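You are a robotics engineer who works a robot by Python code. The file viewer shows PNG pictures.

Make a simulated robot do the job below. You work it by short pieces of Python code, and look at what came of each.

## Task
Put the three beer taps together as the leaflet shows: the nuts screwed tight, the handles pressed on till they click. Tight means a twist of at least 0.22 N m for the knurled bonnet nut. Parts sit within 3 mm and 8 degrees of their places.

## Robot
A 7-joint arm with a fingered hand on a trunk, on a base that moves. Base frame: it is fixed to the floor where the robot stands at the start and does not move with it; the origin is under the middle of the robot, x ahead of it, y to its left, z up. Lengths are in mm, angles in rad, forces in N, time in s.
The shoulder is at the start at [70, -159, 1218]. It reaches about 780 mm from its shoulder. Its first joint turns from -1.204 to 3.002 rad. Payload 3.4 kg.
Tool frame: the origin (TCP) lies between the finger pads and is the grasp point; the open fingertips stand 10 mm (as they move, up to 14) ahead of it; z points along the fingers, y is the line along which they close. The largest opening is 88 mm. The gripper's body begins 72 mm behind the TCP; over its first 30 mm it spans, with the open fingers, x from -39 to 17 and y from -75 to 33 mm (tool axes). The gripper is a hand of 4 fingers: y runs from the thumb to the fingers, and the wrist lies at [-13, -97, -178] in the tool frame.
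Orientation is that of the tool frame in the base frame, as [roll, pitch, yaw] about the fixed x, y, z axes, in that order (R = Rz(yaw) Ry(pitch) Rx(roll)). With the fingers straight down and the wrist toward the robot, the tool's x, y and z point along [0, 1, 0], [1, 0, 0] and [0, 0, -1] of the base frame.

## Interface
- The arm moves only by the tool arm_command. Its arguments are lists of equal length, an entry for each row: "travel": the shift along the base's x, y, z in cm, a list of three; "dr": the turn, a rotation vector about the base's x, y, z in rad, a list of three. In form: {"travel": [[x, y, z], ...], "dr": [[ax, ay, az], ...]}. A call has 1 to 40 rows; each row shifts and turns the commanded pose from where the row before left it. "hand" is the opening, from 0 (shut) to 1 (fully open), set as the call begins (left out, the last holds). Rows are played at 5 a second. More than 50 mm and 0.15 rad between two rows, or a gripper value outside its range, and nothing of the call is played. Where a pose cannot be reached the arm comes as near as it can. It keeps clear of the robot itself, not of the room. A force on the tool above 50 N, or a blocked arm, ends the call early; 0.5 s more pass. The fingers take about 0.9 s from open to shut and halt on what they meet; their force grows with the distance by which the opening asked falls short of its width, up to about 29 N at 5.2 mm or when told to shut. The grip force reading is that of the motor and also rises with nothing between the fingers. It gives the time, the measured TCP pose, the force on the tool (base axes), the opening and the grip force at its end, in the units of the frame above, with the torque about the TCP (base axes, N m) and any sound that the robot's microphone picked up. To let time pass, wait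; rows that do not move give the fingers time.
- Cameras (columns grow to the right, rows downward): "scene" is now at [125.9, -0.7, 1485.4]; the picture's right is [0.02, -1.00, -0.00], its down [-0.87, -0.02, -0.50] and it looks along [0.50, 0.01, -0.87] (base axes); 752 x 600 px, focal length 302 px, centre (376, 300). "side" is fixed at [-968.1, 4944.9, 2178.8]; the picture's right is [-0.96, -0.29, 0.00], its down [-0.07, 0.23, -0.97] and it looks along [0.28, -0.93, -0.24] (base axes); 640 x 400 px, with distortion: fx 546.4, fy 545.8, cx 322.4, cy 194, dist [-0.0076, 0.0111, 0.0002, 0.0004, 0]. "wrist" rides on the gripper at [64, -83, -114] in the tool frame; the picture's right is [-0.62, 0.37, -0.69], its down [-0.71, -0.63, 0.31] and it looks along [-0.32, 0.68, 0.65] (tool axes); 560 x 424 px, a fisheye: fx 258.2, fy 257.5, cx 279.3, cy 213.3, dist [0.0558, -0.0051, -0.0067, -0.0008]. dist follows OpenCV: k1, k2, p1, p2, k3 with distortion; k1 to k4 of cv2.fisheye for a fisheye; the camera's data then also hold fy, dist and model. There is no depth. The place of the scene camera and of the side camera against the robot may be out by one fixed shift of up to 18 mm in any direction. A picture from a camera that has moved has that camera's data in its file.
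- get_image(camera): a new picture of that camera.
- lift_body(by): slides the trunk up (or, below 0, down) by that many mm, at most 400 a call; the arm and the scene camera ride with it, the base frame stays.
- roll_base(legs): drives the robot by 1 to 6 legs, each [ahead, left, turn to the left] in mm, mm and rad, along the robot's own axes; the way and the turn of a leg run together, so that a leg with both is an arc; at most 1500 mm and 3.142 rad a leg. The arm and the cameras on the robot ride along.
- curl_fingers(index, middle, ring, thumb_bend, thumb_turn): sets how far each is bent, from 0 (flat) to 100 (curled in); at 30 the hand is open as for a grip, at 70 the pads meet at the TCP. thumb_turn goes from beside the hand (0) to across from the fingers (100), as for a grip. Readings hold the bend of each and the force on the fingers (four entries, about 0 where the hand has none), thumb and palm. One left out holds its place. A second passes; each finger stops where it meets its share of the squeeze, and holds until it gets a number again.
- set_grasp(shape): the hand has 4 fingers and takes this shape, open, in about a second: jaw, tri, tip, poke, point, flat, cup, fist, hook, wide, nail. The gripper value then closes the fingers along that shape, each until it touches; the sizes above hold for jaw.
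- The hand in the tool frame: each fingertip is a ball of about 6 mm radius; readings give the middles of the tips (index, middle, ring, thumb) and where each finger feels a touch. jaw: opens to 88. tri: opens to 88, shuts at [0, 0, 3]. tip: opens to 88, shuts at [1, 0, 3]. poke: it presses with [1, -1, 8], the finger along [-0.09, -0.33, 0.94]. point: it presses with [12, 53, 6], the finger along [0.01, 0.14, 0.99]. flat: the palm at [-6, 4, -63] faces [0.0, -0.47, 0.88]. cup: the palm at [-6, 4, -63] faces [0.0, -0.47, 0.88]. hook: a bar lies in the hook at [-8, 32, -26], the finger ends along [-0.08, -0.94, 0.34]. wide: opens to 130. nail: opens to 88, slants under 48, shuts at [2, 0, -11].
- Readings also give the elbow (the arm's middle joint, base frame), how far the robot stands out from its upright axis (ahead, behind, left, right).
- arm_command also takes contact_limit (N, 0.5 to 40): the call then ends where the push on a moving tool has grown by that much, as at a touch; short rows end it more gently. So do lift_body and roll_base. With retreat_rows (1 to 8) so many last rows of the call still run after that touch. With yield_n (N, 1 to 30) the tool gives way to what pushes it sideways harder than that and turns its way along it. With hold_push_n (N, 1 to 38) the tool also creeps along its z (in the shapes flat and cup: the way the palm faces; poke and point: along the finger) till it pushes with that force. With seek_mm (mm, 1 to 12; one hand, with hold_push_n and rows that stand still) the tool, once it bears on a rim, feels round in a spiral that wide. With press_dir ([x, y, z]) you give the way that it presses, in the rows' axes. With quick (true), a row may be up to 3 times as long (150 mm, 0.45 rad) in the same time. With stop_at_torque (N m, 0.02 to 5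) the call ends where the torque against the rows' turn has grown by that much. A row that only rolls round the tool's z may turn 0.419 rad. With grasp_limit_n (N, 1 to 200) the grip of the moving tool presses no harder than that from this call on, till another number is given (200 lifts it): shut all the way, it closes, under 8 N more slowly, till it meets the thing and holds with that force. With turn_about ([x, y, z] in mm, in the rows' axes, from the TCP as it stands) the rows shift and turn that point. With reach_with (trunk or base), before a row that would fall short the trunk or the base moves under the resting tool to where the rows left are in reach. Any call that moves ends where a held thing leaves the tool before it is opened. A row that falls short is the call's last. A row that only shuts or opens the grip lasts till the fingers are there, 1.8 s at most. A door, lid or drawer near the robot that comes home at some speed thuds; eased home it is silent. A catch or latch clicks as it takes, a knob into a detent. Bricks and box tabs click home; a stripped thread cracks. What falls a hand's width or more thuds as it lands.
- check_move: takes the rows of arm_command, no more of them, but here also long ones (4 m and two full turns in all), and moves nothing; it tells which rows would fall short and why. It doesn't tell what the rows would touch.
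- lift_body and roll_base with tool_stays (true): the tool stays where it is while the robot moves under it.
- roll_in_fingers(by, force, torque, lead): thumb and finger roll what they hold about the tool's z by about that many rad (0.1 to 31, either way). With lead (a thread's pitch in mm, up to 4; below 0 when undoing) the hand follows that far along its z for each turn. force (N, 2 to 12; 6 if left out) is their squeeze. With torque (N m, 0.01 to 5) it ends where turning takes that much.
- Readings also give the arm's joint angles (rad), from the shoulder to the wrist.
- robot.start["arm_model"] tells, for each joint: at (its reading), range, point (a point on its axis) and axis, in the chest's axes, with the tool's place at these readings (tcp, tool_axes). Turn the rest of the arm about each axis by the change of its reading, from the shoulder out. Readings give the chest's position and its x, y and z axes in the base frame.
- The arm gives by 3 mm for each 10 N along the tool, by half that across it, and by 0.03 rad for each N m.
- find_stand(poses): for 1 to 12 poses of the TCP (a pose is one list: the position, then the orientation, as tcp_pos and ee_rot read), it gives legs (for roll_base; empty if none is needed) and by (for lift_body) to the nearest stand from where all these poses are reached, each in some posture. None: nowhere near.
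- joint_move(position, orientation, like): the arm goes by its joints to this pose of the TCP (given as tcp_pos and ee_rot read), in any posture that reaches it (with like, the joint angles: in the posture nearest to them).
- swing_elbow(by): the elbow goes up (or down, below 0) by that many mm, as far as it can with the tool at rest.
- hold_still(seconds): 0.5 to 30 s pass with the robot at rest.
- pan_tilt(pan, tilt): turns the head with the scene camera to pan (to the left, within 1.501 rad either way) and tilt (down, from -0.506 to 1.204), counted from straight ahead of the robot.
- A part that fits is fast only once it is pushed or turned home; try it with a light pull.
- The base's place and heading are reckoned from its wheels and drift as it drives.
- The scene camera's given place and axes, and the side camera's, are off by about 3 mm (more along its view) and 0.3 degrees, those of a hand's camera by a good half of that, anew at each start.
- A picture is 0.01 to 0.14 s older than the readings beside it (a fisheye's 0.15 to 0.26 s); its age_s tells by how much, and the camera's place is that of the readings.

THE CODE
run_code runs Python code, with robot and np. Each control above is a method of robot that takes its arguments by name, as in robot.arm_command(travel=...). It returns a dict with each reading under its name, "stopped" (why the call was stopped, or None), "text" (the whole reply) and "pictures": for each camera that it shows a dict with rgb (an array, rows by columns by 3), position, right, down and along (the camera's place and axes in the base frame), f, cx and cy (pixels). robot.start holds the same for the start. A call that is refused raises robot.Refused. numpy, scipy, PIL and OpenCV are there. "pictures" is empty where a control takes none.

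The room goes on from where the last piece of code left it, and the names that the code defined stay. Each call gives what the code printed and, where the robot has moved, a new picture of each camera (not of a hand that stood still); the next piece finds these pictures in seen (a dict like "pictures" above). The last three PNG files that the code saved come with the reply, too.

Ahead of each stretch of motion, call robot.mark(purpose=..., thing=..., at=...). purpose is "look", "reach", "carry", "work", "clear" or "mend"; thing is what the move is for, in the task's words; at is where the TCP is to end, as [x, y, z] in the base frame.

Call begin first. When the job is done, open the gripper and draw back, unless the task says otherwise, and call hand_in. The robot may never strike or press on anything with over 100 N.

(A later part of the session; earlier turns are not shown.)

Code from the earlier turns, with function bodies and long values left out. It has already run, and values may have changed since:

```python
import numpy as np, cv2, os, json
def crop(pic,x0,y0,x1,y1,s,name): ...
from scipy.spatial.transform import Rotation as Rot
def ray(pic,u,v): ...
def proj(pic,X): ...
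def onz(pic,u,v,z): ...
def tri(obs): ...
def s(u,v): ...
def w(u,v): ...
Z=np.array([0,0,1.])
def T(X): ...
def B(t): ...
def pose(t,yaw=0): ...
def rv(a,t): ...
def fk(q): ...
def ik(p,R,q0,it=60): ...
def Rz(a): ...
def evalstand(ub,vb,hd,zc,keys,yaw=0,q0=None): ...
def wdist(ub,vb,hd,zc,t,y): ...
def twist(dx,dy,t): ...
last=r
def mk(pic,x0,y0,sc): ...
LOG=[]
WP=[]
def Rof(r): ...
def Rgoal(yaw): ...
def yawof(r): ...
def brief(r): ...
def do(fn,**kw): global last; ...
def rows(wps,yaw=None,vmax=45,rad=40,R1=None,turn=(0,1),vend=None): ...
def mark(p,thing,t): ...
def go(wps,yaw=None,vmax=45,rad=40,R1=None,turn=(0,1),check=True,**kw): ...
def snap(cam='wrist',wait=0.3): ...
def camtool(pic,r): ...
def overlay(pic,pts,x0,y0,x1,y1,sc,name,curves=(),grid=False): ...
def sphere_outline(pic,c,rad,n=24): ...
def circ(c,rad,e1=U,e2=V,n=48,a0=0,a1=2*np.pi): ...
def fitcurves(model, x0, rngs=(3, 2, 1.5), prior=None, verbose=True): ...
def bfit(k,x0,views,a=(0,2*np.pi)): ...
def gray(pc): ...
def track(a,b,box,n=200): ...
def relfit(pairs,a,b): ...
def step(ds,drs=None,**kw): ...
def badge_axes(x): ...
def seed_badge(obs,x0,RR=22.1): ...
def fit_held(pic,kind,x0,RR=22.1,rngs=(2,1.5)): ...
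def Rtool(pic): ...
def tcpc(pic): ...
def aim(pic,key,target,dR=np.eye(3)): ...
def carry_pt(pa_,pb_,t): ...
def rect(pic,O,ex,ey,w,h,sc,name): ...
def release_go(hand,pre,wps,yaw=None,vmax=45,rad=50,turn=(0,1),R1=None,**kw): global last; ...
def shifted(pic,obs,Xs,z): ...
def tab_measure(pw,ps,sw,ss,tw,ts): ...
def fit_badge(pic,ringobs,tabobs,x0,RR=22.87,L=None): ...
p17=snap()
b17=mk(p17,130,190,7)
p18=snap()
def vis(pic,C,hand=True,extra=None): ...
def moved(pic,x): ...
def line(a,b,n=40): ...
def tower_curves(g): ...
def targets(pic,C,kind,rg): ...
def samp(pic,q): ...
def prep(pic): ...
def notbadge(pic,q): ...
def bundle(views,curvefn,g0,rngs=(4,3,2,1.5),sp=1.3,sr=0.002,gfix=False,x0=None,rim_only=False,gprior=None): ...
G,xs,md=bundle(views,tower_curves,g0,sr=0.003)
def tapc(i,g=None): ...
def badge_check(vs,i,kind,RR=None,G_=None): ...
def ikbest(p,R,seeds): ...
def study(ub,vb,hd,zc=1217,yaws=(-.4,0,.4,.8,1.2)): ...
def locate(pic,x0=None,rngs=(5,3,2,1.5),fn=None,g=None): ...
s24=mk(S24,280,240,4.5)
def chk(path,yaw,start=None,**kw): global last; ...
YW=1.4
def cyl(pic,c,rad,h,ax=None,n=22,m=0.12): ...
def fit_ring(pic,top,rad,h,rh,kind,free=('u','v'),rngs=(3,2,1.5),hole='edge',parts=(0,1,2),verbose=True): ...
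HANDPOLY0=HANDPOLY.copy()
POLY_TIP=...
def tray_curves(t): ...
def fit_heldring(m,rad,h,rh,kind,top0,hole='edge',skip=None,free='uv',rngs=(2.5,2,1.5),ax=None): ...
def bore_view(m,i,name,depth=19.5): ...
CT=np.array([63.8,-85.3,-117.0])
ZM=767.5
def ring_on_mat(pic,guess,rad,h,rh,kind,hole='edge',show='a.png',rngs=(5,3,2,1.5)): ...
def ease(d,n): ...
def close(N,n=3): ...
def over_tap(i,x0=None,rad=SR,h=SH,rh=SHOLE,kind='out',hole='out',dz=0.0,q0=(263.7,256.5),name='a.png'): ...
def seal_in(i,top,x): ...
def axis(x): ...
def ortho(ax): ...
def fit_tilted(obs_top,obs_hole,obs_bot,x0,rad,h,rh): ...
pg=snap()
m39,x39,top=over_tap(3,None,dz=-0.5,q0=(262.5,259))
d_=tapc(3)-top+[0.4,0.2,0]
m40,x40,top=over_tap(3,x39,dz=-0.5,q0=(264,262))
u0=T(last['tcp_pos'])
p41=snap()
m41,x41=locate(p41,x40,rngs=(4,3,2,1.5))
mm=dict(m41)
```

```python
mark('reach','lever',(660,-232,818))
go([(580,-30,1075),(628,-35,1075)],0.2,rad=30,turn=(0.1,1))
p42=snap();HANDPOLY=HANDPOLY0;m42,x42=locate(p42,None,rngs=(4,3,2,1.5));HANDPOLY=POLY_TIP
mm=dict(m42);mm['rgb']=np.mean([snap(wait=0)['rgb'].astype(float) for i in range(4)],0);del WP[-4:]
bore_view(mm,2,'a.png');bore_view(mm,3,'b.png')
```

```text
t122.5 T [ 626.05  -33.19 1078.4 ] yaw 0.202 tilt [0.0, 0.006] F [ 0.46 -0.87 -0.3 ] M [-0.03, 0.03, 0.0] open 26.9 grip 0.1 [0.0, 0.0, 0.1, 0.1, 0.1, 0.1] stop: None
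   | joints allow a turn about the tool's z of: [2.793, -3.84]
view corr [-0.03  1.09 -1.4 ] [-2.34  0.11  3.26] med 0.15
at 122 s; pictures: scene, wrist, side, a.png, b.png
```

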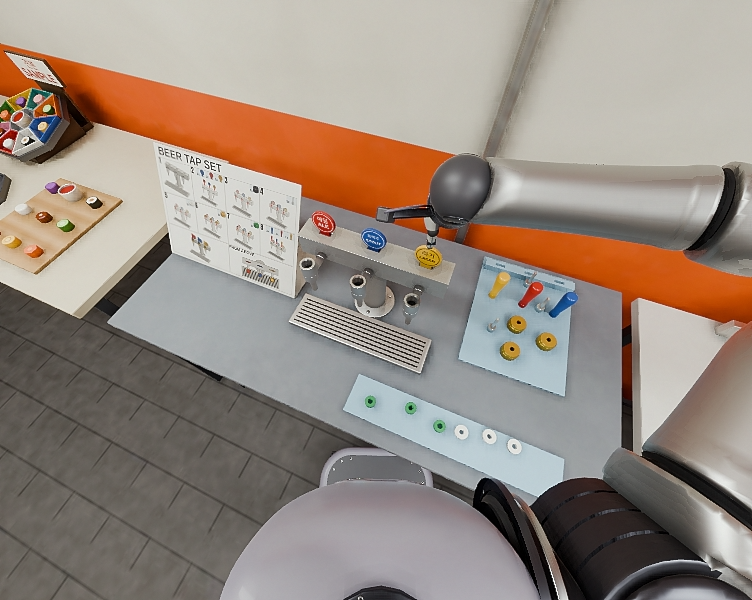

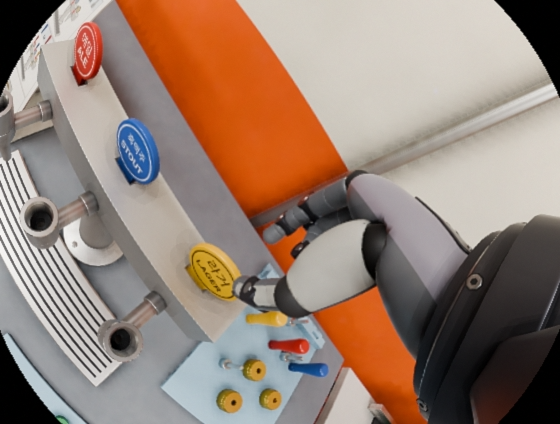

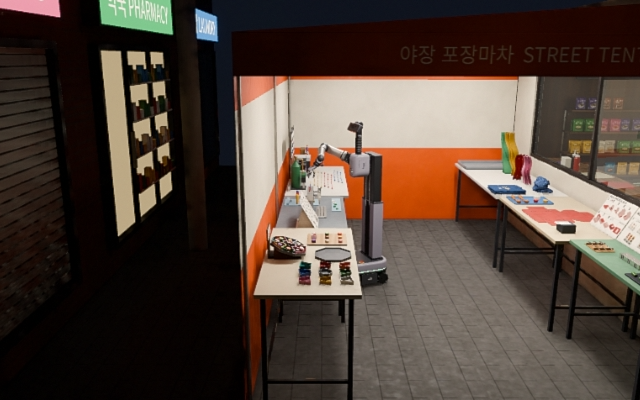

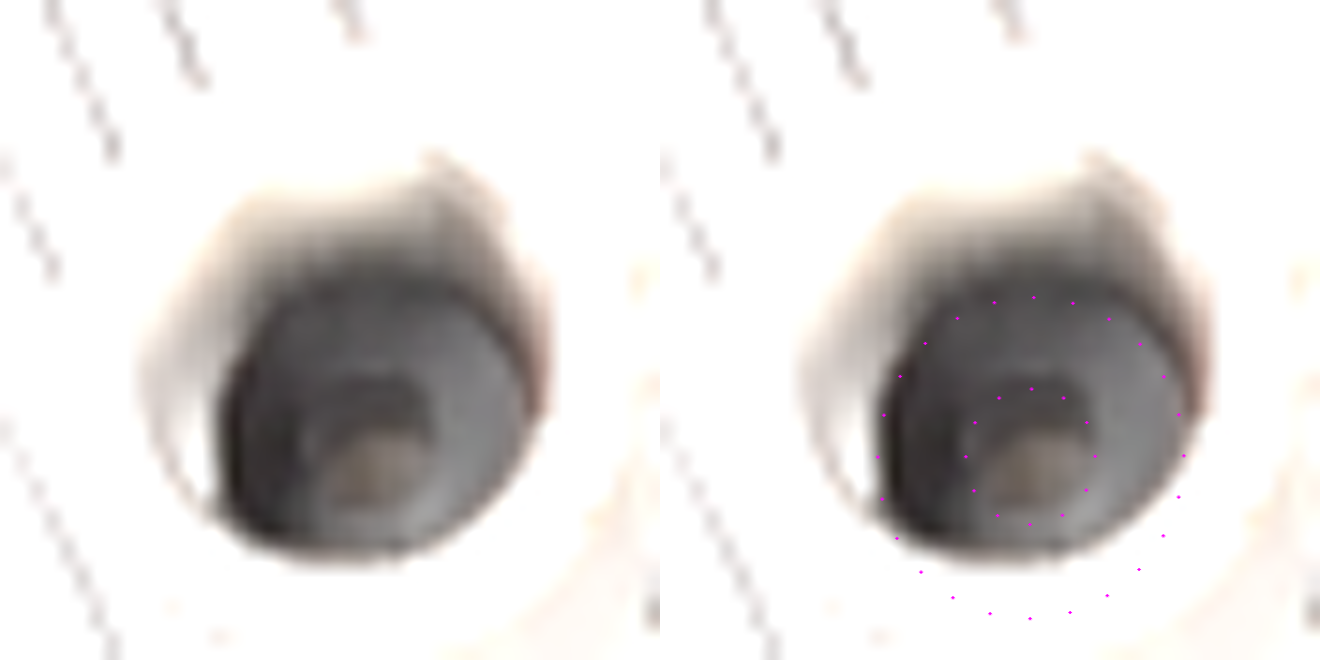

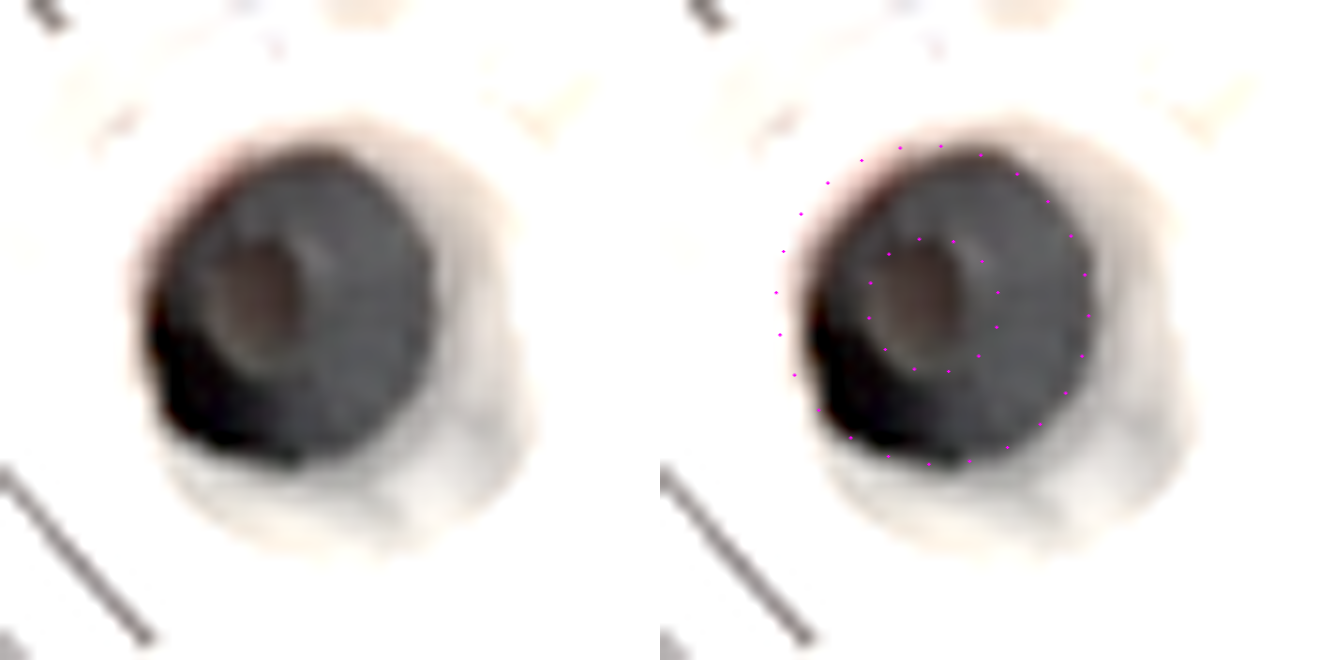

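```python
prep(p18);prep(p17)
a18=mk(p18,160,190,8)
def lever_curves(pic,x,ax=None):
    # x: u,v,z of foot bottom, foot r, foot h, stem r, total h
    ax=Z if ax is None else ax;e1,e2=ortho(ax)
    b=B(x[:3]);ft=b+x[4]*ax;tp=b+x[6]*ax
    top,bot=cyl(pic,ft,x[3],x[4],ax)
    d=pic['position']-tp;d=d-(d@ax)*ax;d/=np.linalg.norm(d);s_=np.cross(ax,d)
    near=circ(ft,x[3],d,s_,16,-1.3,1.3)
    return [bot,near,line(ft+14*ax+x[5]*s_,tp-2*ax+x[5]*s_,14),line(ft+14*ax-x[5]*s_,tp-2*ax-x[5]*s_,14),circ(tp,x[5],d,s_,10,1.7,2*np.pi-1.7),top]
for pc in (p17,p18):
    c0=T(onz(*(b17(412,783) if pc is p17 else a18(385,908)),ZM+12.5))
    x=fitcurves(lambda x:[(pc,C,'edge') for C in lever_curves(pc,[x[0],x[1],ZM,*x[2:]])],[c0[0],c0[1],9.3,12,3.7,53],rngs=(3,2,1.5,1))
overlay(p18,[],175,275,260,335,14,'b.png',lever_curves(p18,[x[0],x[1],ZM,*x[2:]]))
LV=x[2:]
crop(m42,200,330,300,424,10,'a.png')
```

```text
fit [ 832.06 -296.16    9.98   14.42    4.04   55.78] med px 0.09
fit [ 831.99 -297.92    9.8    15.      4.02   56.11] med px 0.13
at 122 s; pictures: b.png, a.png
```

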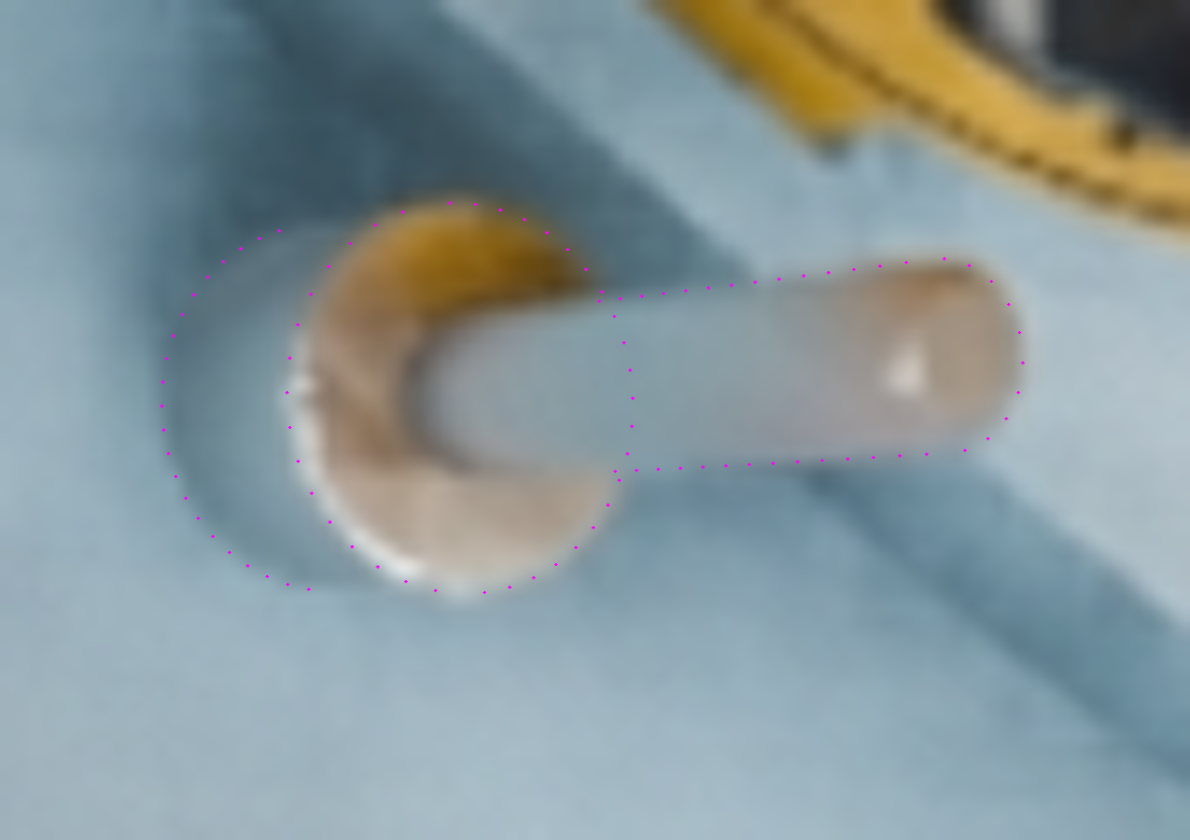

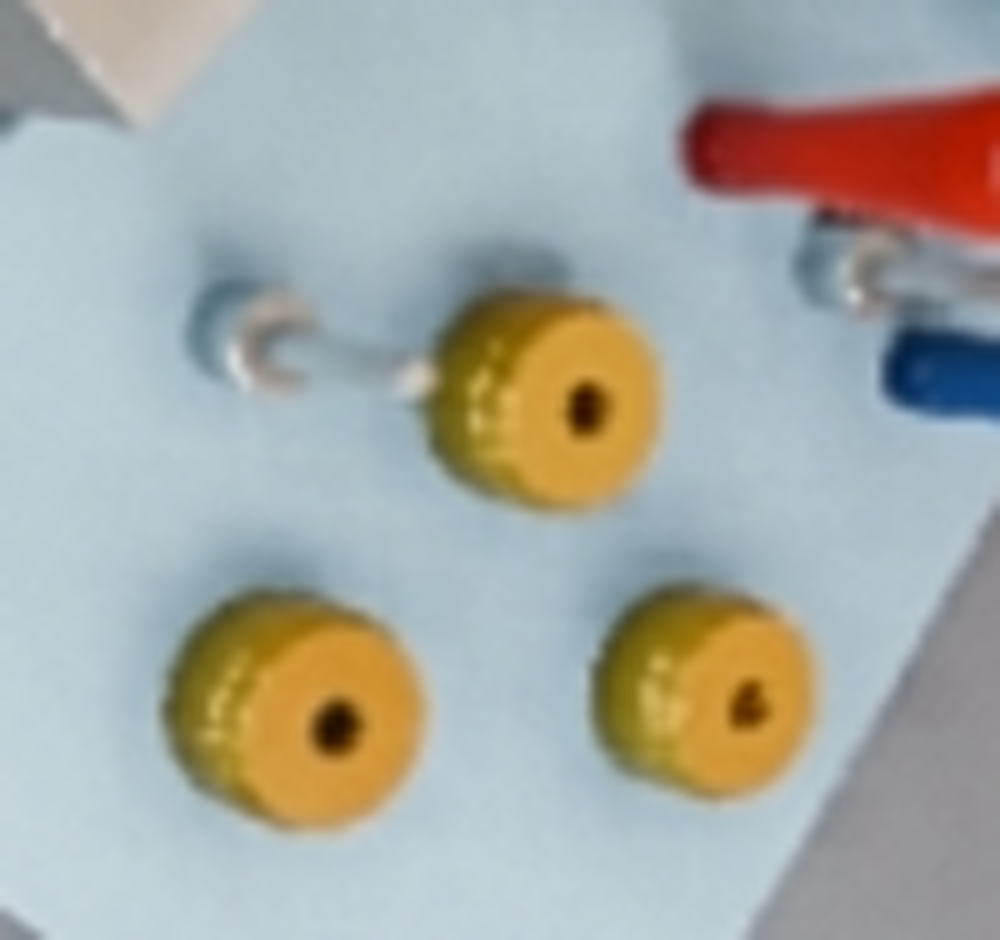

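```python
LV=np.array([9.9,14.7,4.0,56.0])
a42=mk(m42,200,330,10)
l1=T(onz(*a42(417,377),ZM+56));print(l1,T(onz(*a42(272,338),ZM+14.7)),T(onz(*s24(980,357),ZM+56)))
def rd(pinch,yaw):
    """reading-frame TCP for a wanted pinch point (camera frame)"""
    return np.array(pinch,float)-T(Rgoal(yaw)@np.array([0.4,1.8,2.4]))
YL=0.5
l1=l1+[0,-1.2,0]
go([(645,-150,1065),rd(l1+[0,0,80],YL),rd(l1+[0,0,20],YL)],YL,rad=60,hand=0.3)
def lever_on_mat(pic,guess,name='a.png',rngs=(5,3,2,1.5),skip=None):
    prep(pic);thumb=np.array(skip or [[232,284],[242,274],[258,273],[264,278],[300,272],[300,330],[232,303]],np.int32)
    ms=[np.array([cv2.pointPolygonTest(thumb,(float(a),float(b)),False)<0 for a,b in proj(pic,C)]) for C in lever_curves(pic,[guess[0],guess[1],ZM,*LV])]
    f=lambda x:[C[ok] for C,ok in zip(lever_curves(pic,[x[0],x[1],ZM,*LV]),ms) if ok.sum()>2]
    x=fitcurves(lambda x:[(pic,C,'edge') for C in f(x)],guess[:2],rngs=rngs)
    overlay(pic,[],180,215,300,315,10,name,f(x));top=np.r_[x,ZM+LV[3]];print('top',top,'rel pinch',top-tcpc(pic));return top-tcpc(pic)
p43=snap();rel=lever_on_mat(p43,l1)
```

```text
[ 658.28 -230.24  823.5 ] [ 657.99 -228.02  782.2 ] [ 659.01 -235.84  823.5 ]
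t125.0 T [ 655.64 -231.92  845.  ] yaw 0.498 tilt [-0.003, 0.002] F [-0.2   0.37  0.2 ] M [-0.04, 0.01, -0.01] open 23.9 grip 0.0 [0.0, 0.1, 0.0, 0.1, 0.1, 0.0] stop: None
   | joints allow a turn about the tool's z of: [2.618, -0.175]
fit [ 656.56 -230.98] med px 0.22
top [ 656.56 -230.98  823.5 ] rel pinch [  0.85   0.79 -18.59]
at 125 s; pictures: scene, wrist, side, a.png
```

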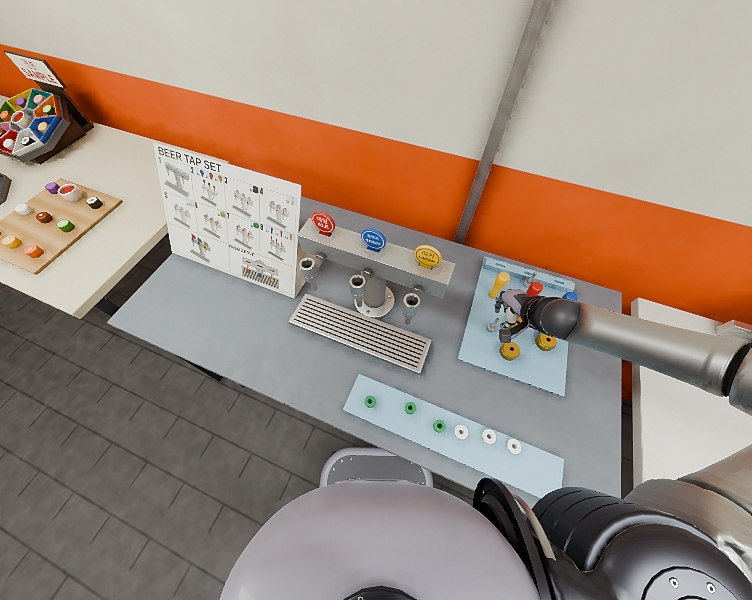

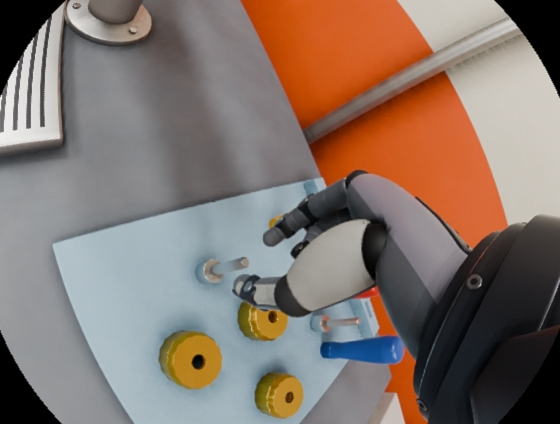

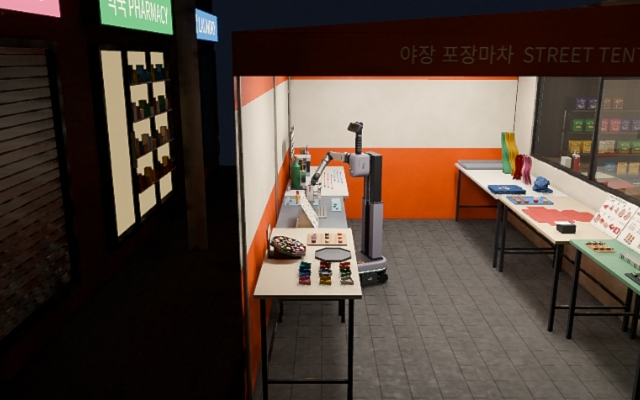

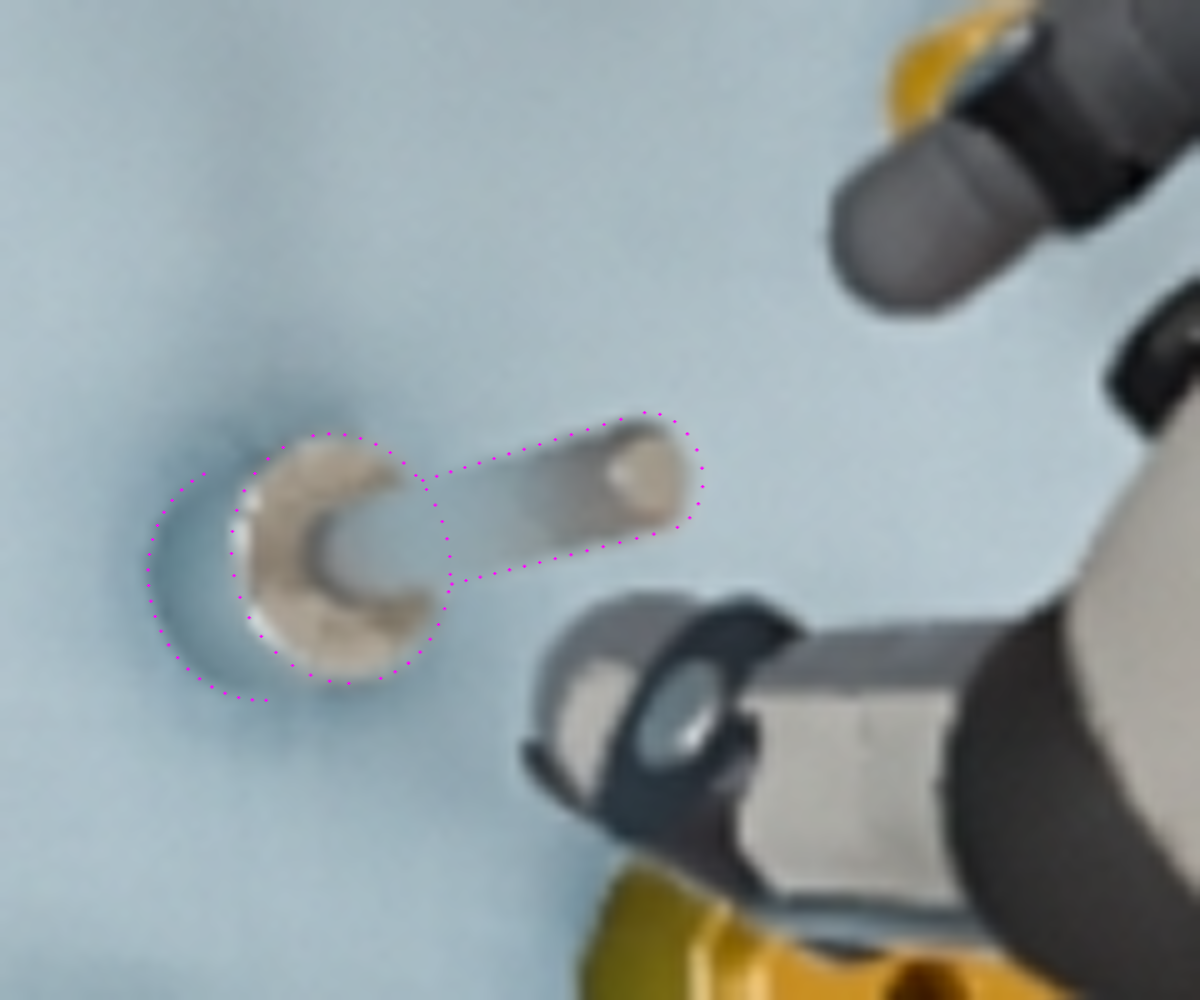

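```python
def lever_on_mat(pic,guess,name='a.png',rngs=(4,3,2,1.5),skip=None,z0=None):
    prep(pic);z0=ZM if z0 is None else z0;thumb=np.array(skip or [[232,284],[242,274],[258,273],[264,278],[300,272],[300,330],[232,303]],np.int32)
    ms=[np.array([cv2.pointPolygonTest(thumb,(float(a),float(b)),False)<0 for a,b in proj(pic,C)]) for C in lever_curves(pic,[guess[0],guess[1],z0,*LV])]
    f=lambda x:[C[ok] for C,ok in zip(lever_curves(pic,[*x,*LV]),ms) if ok.sum()>2]
    x=fitcurves(lambda x:[(pic,C,'edge') for C in f(x)],np.r_[guess[:2],z0],rngs=rngs,prior=lambda x:np.array([(x[2]-z0)*.1]))
    overlay(pic,[],180,215,300,315,10,name,f(x));top=x+[0,0,LV[3]];print('top',top,'rel pinch',top-tcpc(pic));return top-tcpc(pic)
rel=lever_on_mat(p43,(656.5,-231),name='b.png')
```

```text
fit [ 659.2  -231.34  762.4 ] med px 0.11
top [ 659.2  -231.34  818.4 ] rel pinch [  3.49   0.42 -23.69]
at 125 s; pictures: b.png
```

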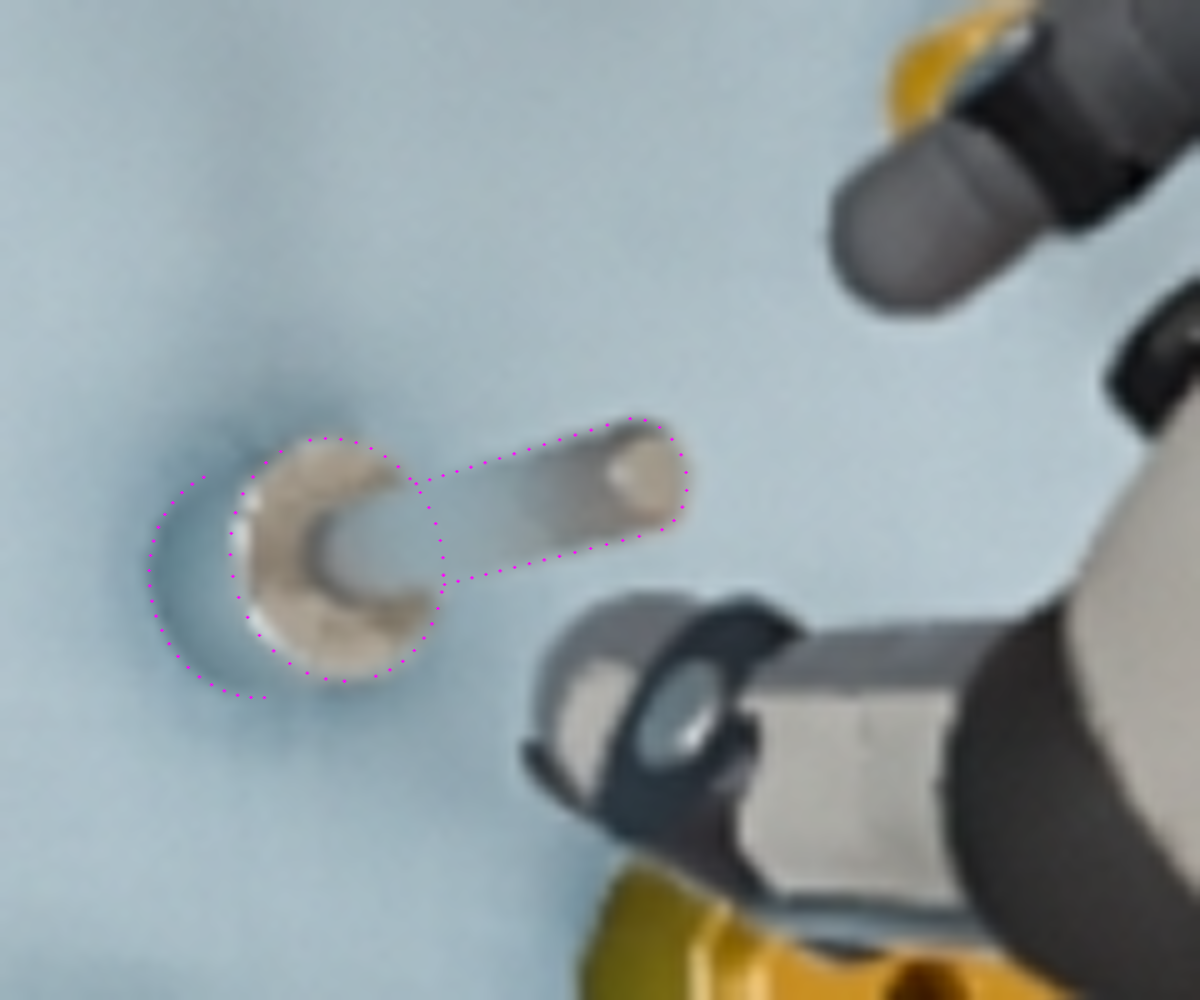

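```python
step(ease([2.5,0.6,-26.5],4))
p44=snap();rel=lever_on_mat(p44,(658.5,-231.2),name='b.png',z0=764.5,skip=[[232,284],[242,274],[258,273],[264,278],[300,272],[300,330],[232,303]])
print(T(Rtool(p44).T@B(rel)) if 0 else Rtool(p44).T@B(rel))
```

```text
t126.4 T [ 657.31 -231.6   818.9 ] yaw 0.498 tilt [-0.003, 0.002] F [ 0.8  -0.45 -0.2 ] M [-0.01, -0.01, -0.02] open 23.9 grip 0.0 [0.1, 0.1, 0.0, 0.0, 0.1, 0.0] stop: None
   | joints allow a turn about the tool's z of: [2.618, -4.014]
fit [ 658.26 -230.44  766.22] med px 0.10
top [ 658.26 -230.44  822.22] rel pinch [ 1.26 -0.05  6.19]
[-0.62  1.07 -6.19]
at 126 s; pictures: scene, wrist, side, b.png
```

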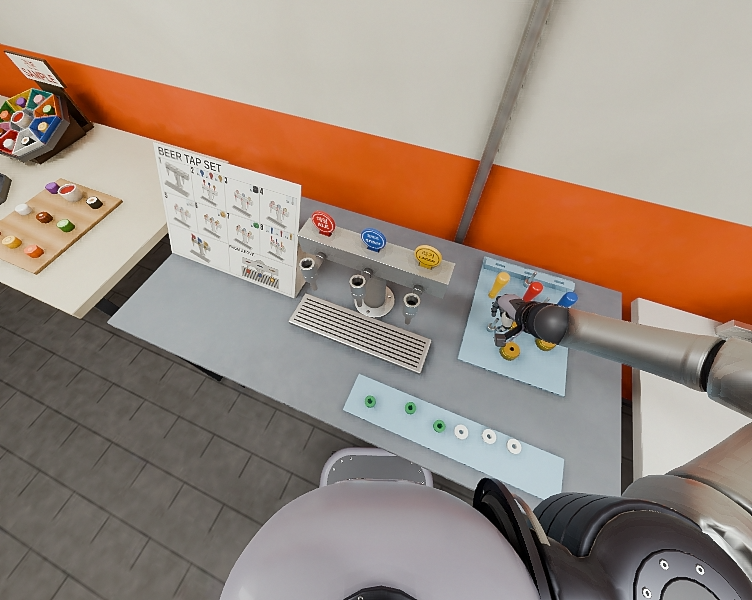

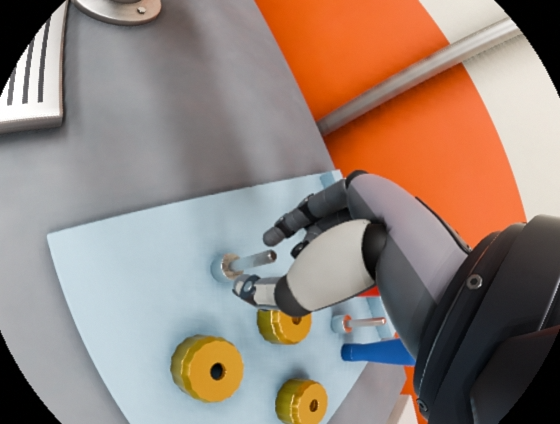

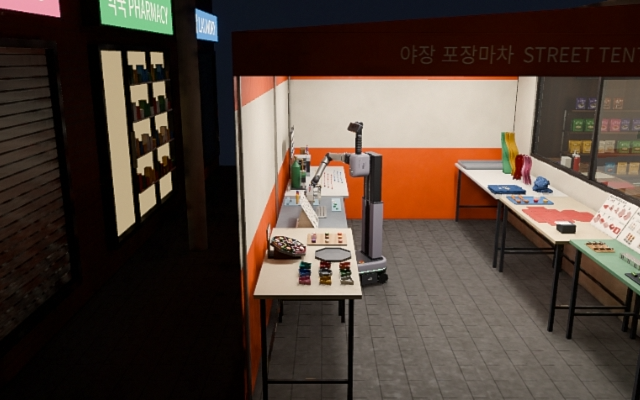

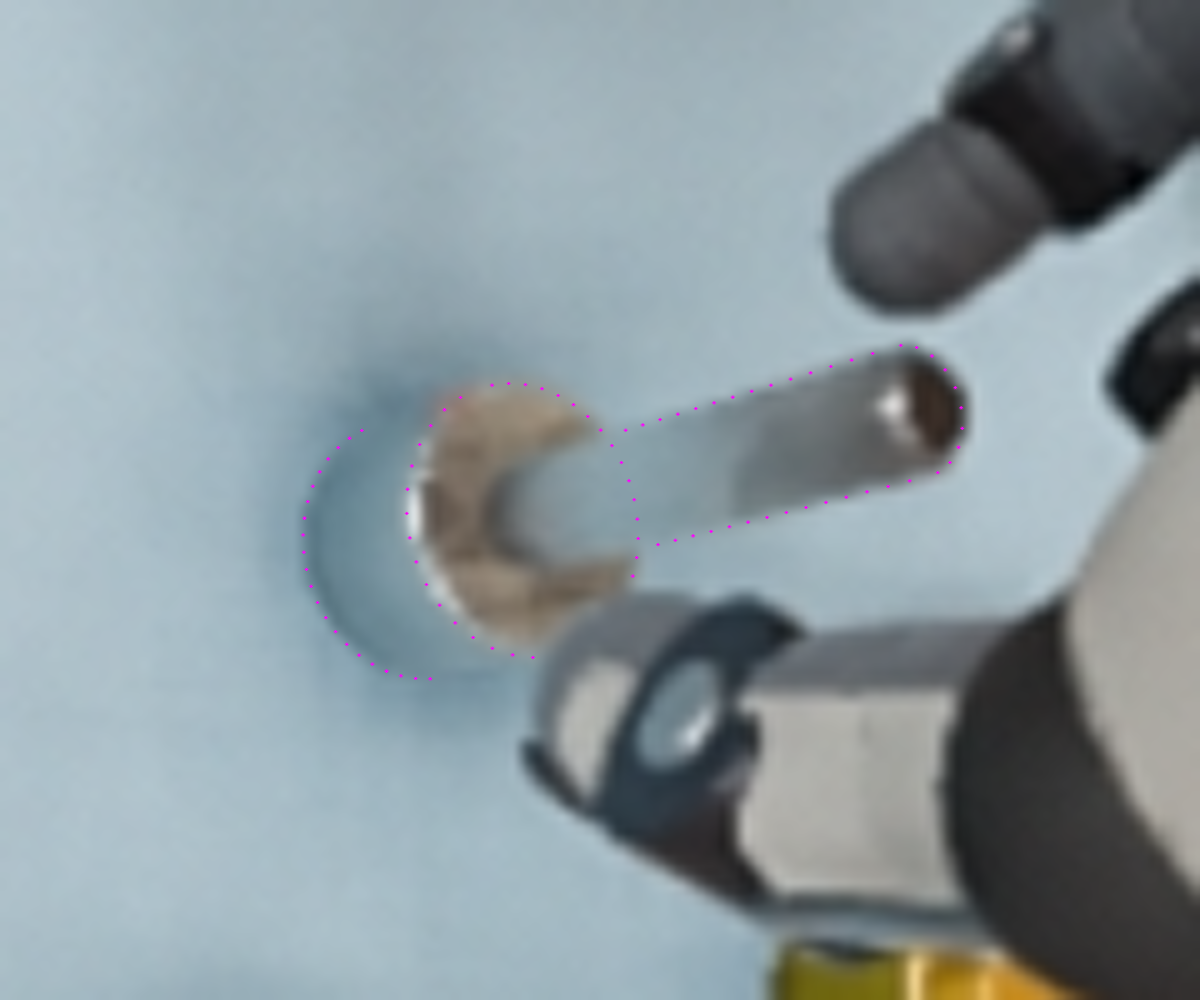

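```python
ok=close(5);pg=snap();crop(pg,180,215,300,315,8,'b.png')
assert ok
mark('carry','lever',(548,195,1006))
u0=T(last['tcp_pos'])
t1=tapc(1)+[0,-1.5,0]
go([u0+[0,0,60],(590,-160,1020),(555,-30,1062),rd(t1+[0,0,88],YL),rd(t1+[0,0,60],YL)],YL,rad=50,vmax=40);print(last['fingertips'])
p45=snap();m45,x45=locate(p45,None,rngs=(4,3,2,1.5))
overlay(m45,[],150,205,310,345,8,'a.png',[c for c,k in tower_curves(G)][:2])
```

```text
t128.4 T [ 657.25 -231.79  818.7 ] yaw 0.497 tilt [-0.002, 0.0] F [-0.23  0.28  0.3 ] M [0.0, -0.01, -0.03] open 0.0 grip 4.9 [6.0, 0.0, 0.0, 0.0, 6.2, 0.0] stop: None
   | mean force: [0.05, -0.02, 0.03]
   | touch: [[1.4, 1.0, 4.2], -, -, [-2.0, -5.6, 3.2]]
   | joints allow a turn about the tool's z of: [2.618, -4.014]
   tips [[2.2, 4.3, 3.6], [-7.0, -2.5, -47.0], [-20.9, -5.0, -52.9], [-0.4, -10.4, 2.8]]
t133.1 T [ 547.9   193.78 1037.7 ] yaw 0.503 tilt [0.003, 0.0] F [-0.31 -0.32  0.4 ] M [0.01, -0.02, 0.02] open 0.0 grip 5.2 [0.0, 0.0, 0.0, 0.1, 0.0, 0.0] stop: None
   | joints allow a turn about the tool's z of: [1.222, -2.269]
[[3.0, 1.4, 3.3], [-7.0, -3.5, -48.1], [-20.6, -3.6, -54.5], [0.1, -7.2, 1.0]]
view corr [-2.12  2.87  0.24] [-2.13 -1.34  2.25] med 0.29
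at 133 s; pictures: scene, wrist, side, b.png, a.png
```

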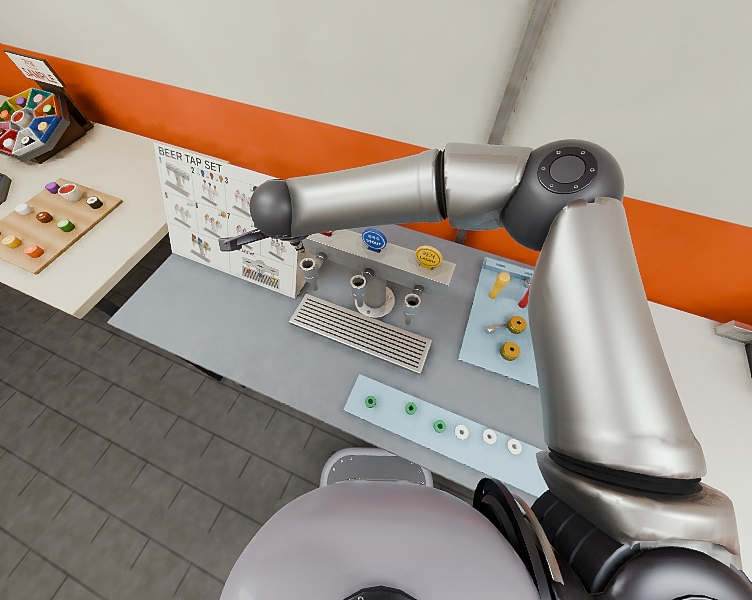

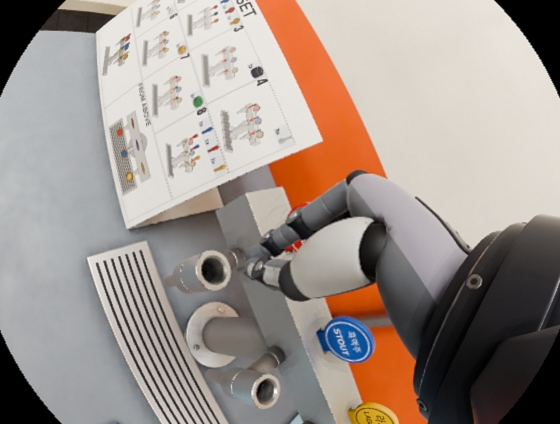

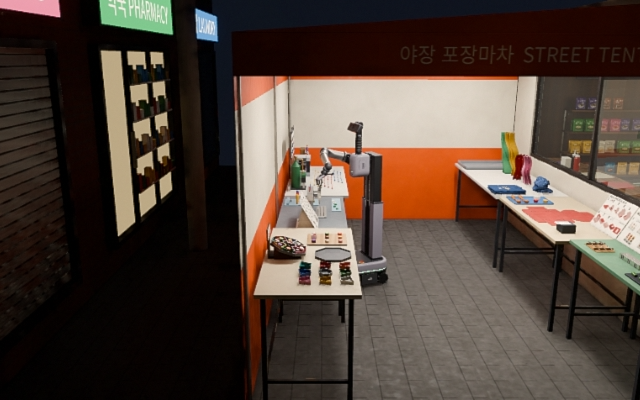

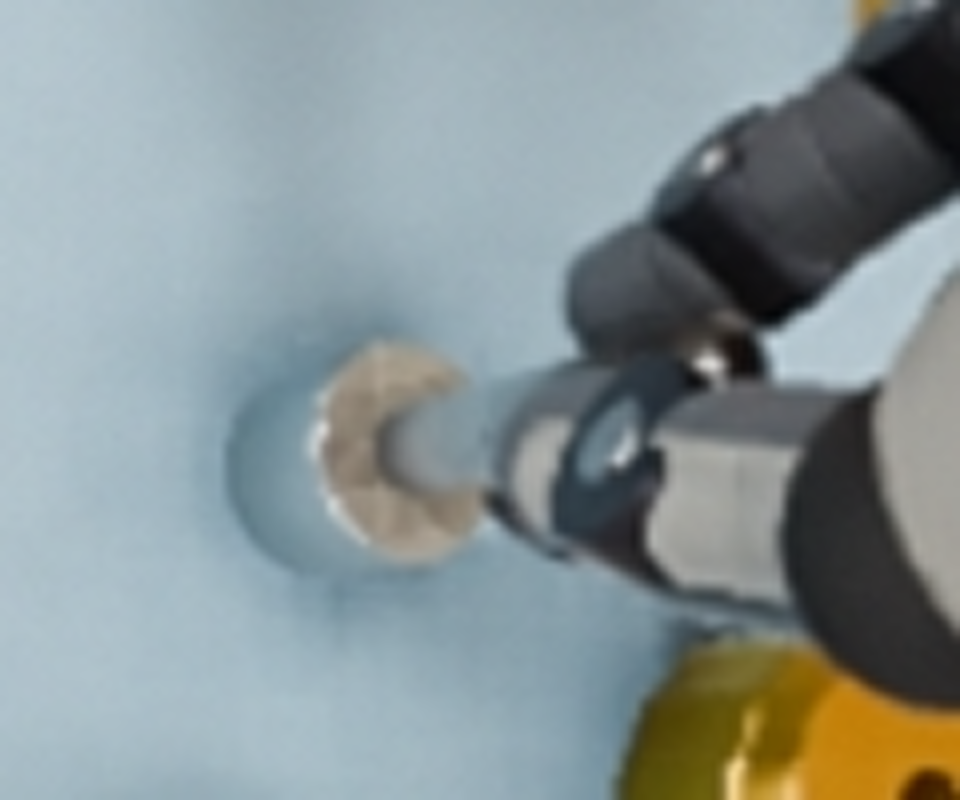

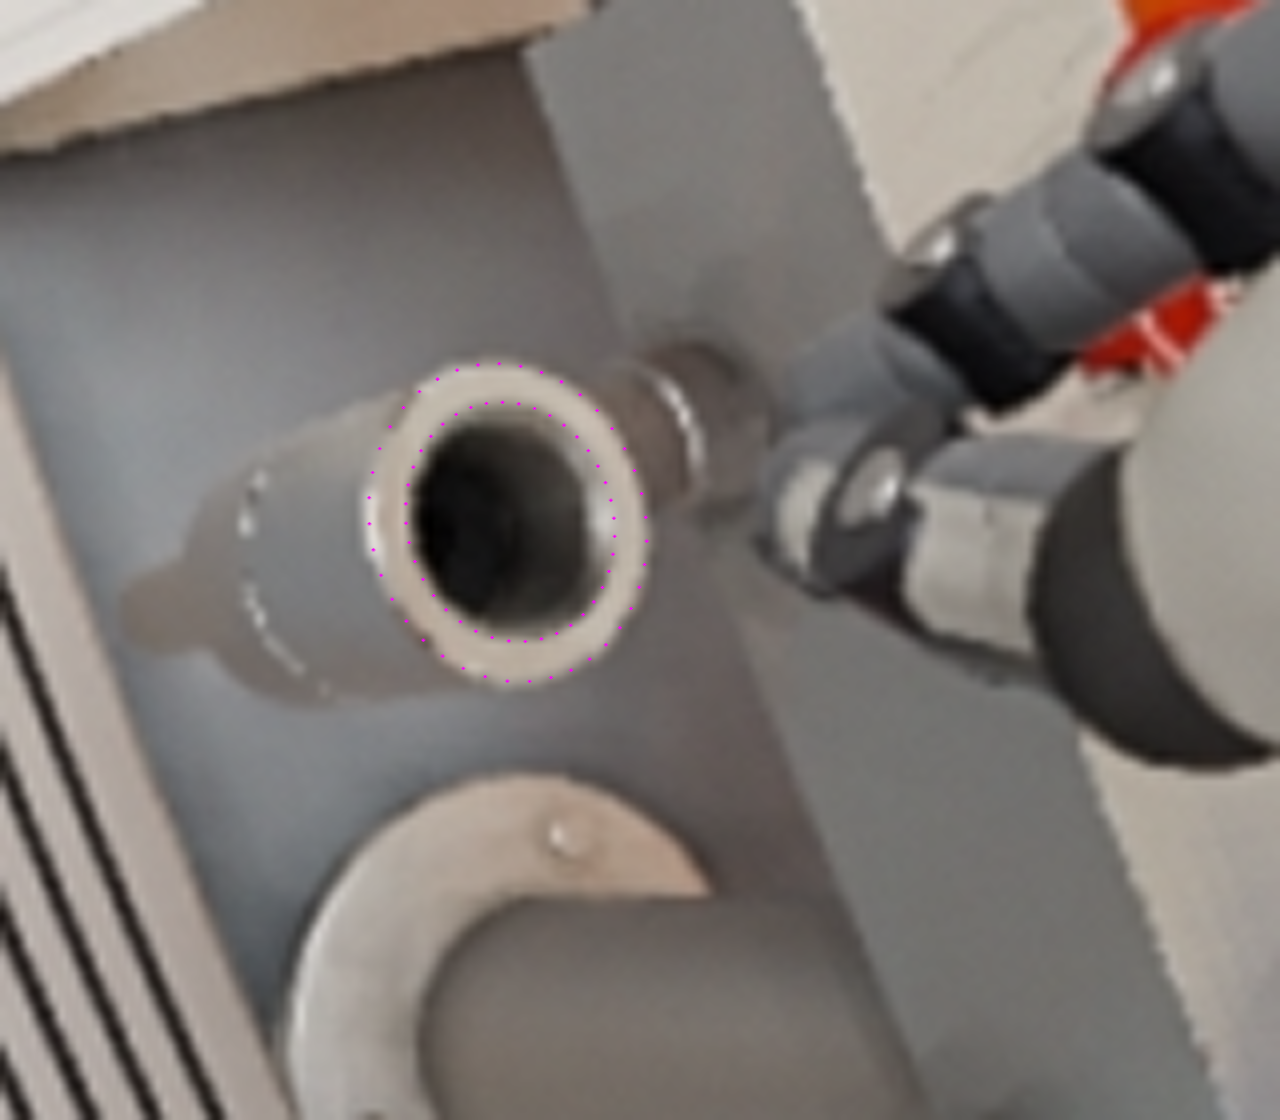

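```python
S45=seen['scene'];crop(S45,465,290,545,370,14,'a.png')
for l in LOG[-2:]: print(l[2]['text'][-300:])
```

```text
18, -4.014]
trunk travel left (down, up): [-839.0, 1.0]
robot x, y, heading: [158.3, -84.2, 0.652]
stands out: [498.0, 249.0, 256.0, 488.0]
chest position: [159.1, -84.5, 1216.4]
chest axes: [[0.7965, 0.6046, -0.0004], [-0.6046, 0.7965, 0.0017], [0.0013, -0.0011, 1.0]]
head pan, tilt: [0.023, 1.047]
222, -2.269]
trunk travel left (down, up): [-839.0, 1.0]
robot x, y, heading: [158.3, -84.2, 0.652]
stands out: [541.0, 249.0, 256.0, 262.0]
chest position: [158.8, -80.6, 1217.0]
chest axes: [[0.7965, 0.6046, -0.0008], [-0.6046, 0.7965, 0.0004], [0.0009, 0.0002, 1.0]]
head pan, tilt: [0.023, 1.047]
at 133 s; pictures: a.png
```

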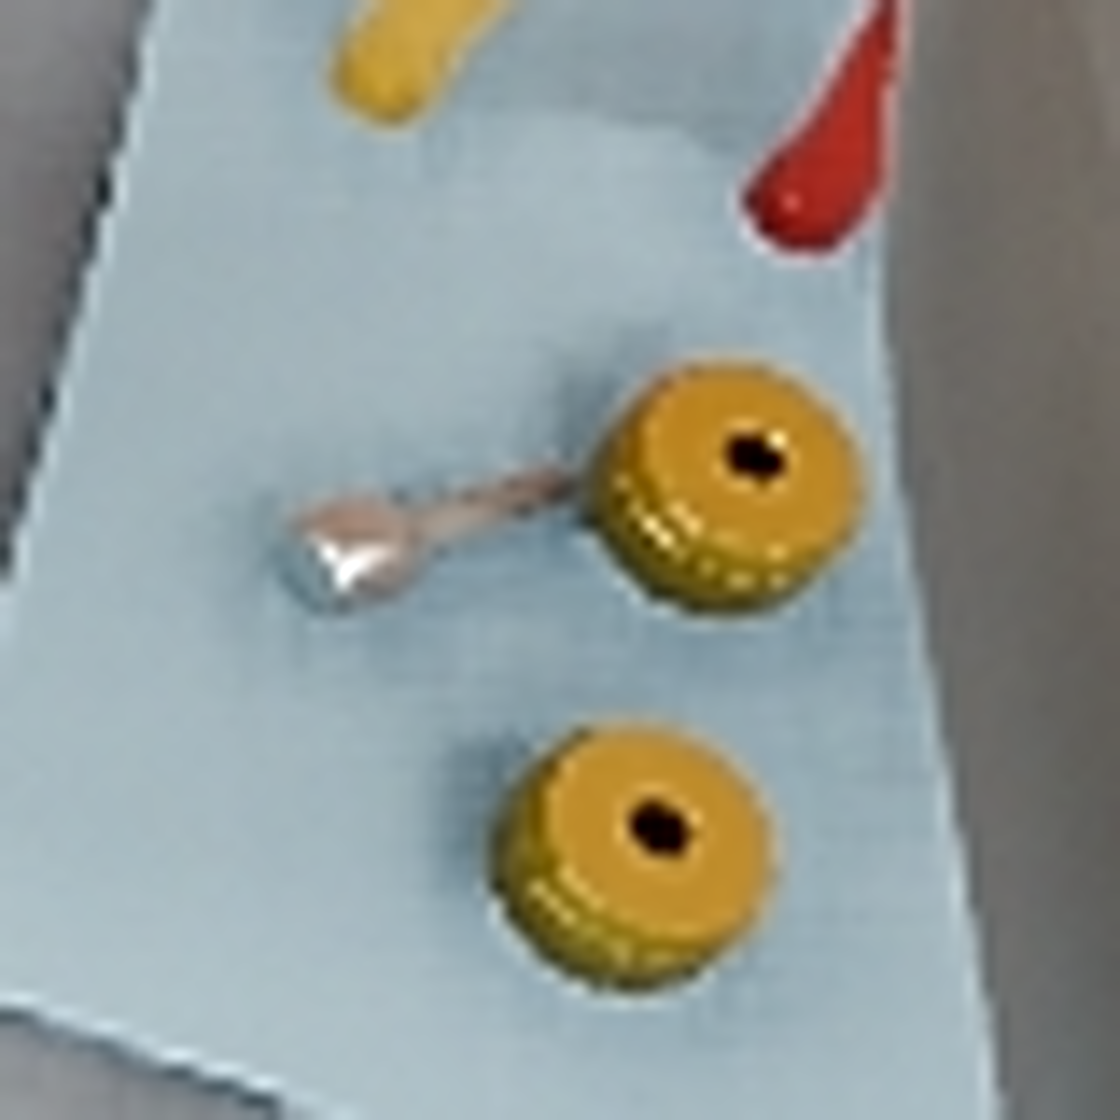

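```python
s45=mk(S45,465,290,14);off=np.array([-1,4.8,0])
ft=T(onz(*s45(345,556),ZM+10))+off;tp=T(onz(*s45(568,480),ZM+4))+off
dl=(tp-ft)[:2];print(ft,tp,np.linalg.norm(dl));dl/=np.linalg.norm(dl)
psi=np.arctan2(dl[1],dl[0])+np.pi/2;print('yaw',psi)
def Rlean(yaw,a):
    """a>0 leans the hand toward tool -x, a<0 toward tool +x"""
    R0=Rgoal(yaw);return R0@rv(np.array([0,1.,0]),a)
Rp=Rlean(psi,np.radians(30));print('tool z',T(Rp[:,2]),'tool x',T(Rp[:,0]))
def chain(segs,nper=8,**kw):
    global last
    keep=last;tr=[];dr=[]
    try:
        for wps,Rg,tn in segs:
            a,b=rows(wps,R1=Rg,turn=tn,**kw);a=np.array(a);b=np.array(b);k=int(np.ceil(len(a)/nper))
            for i in range(0,len(a),k): tr.append(a[i:i+k].sum(0).tolist());dr.append(b[i:i+k].sum(0).tolist())
            last=dict(last);last['tcp_pos']=B(wps[-1]);last['ee_rot']=Rot.from_matrix(Rg).as_euler('xyz')
    finally: last=keep
    print(len(tr),robot.check_move(travel=tr,dr=dr)['text'].split('\n')[0])
for ps2 in (1.0,1.3,1.6,1.9):
    chain([([(555,-40,1040),(610,-190,930),ft+[0,0,40]],Rp,(0.4,1)),([ft],Rp,(0,1)),([ft+[0,0,90],(560,-150,960)],Rlean(psi,0),(0,1)),([(510,-30,1010),(535,190,1030),(548,195,990)],Rlean(ps2,np.radians(-68)),(0,0.9))],nper=11,rad=50)
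# hand model: middle finger's joint seen in the wrist picture
o,d_=ray(p43,298,250);Rt=Rtool(p43);o=CT;d_=Rt.T@d_;print('mid DIP',o+d_*(-2-o[0])/d_[0])
```

```text
[ 650.1  -226.45  777.5 ] [ 684.18 -263.41  771.5 ] 50.27884638443622
yaw 0.7449460794619889
tool z [-0.34  0.37 -0.87] tool x [-0.59  0.64  0.5 ]
21 would fall short: row 17 (row 17: joint 4 at its end (1 is at the shoulder); short by 56.0 mm and 0.209 rad; another posture of the arm reaches the last pose; with reach_with the robot looks for a place from which the rows are in reach)
22 would fall short: row 17, 18 (row 17: joint 4 at its end (1 is at the shoulder); short by 55.0 mm and 0.209 rad; another posture of the arm reaches the last pose; with reach_with the robot looks for a place from which the rows are in reach)
22 would fall short: row 17, 18, 19 (row 17: joint 4 at its end (1 is at the shoulder); short by 50.0 mm and 0.192 rad; another posture of the arm reaches the last pose; with reach_with the robot looks for a place from which the rows are in reach)
23 would fall short: row 17, 18, 19, 20, 21, 22, 23 (row 17: joint 4 at its end (1 is at the shoulder); short by 43.0 mm and 0.209 rad; another posture of the arm reaches the last pose; with reach_with the robot looks for a place from which the rows are in reach)
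mid DIP [ -2.     0.92 -26.96]
at 133 s; pictures: scene, wrist, side
```

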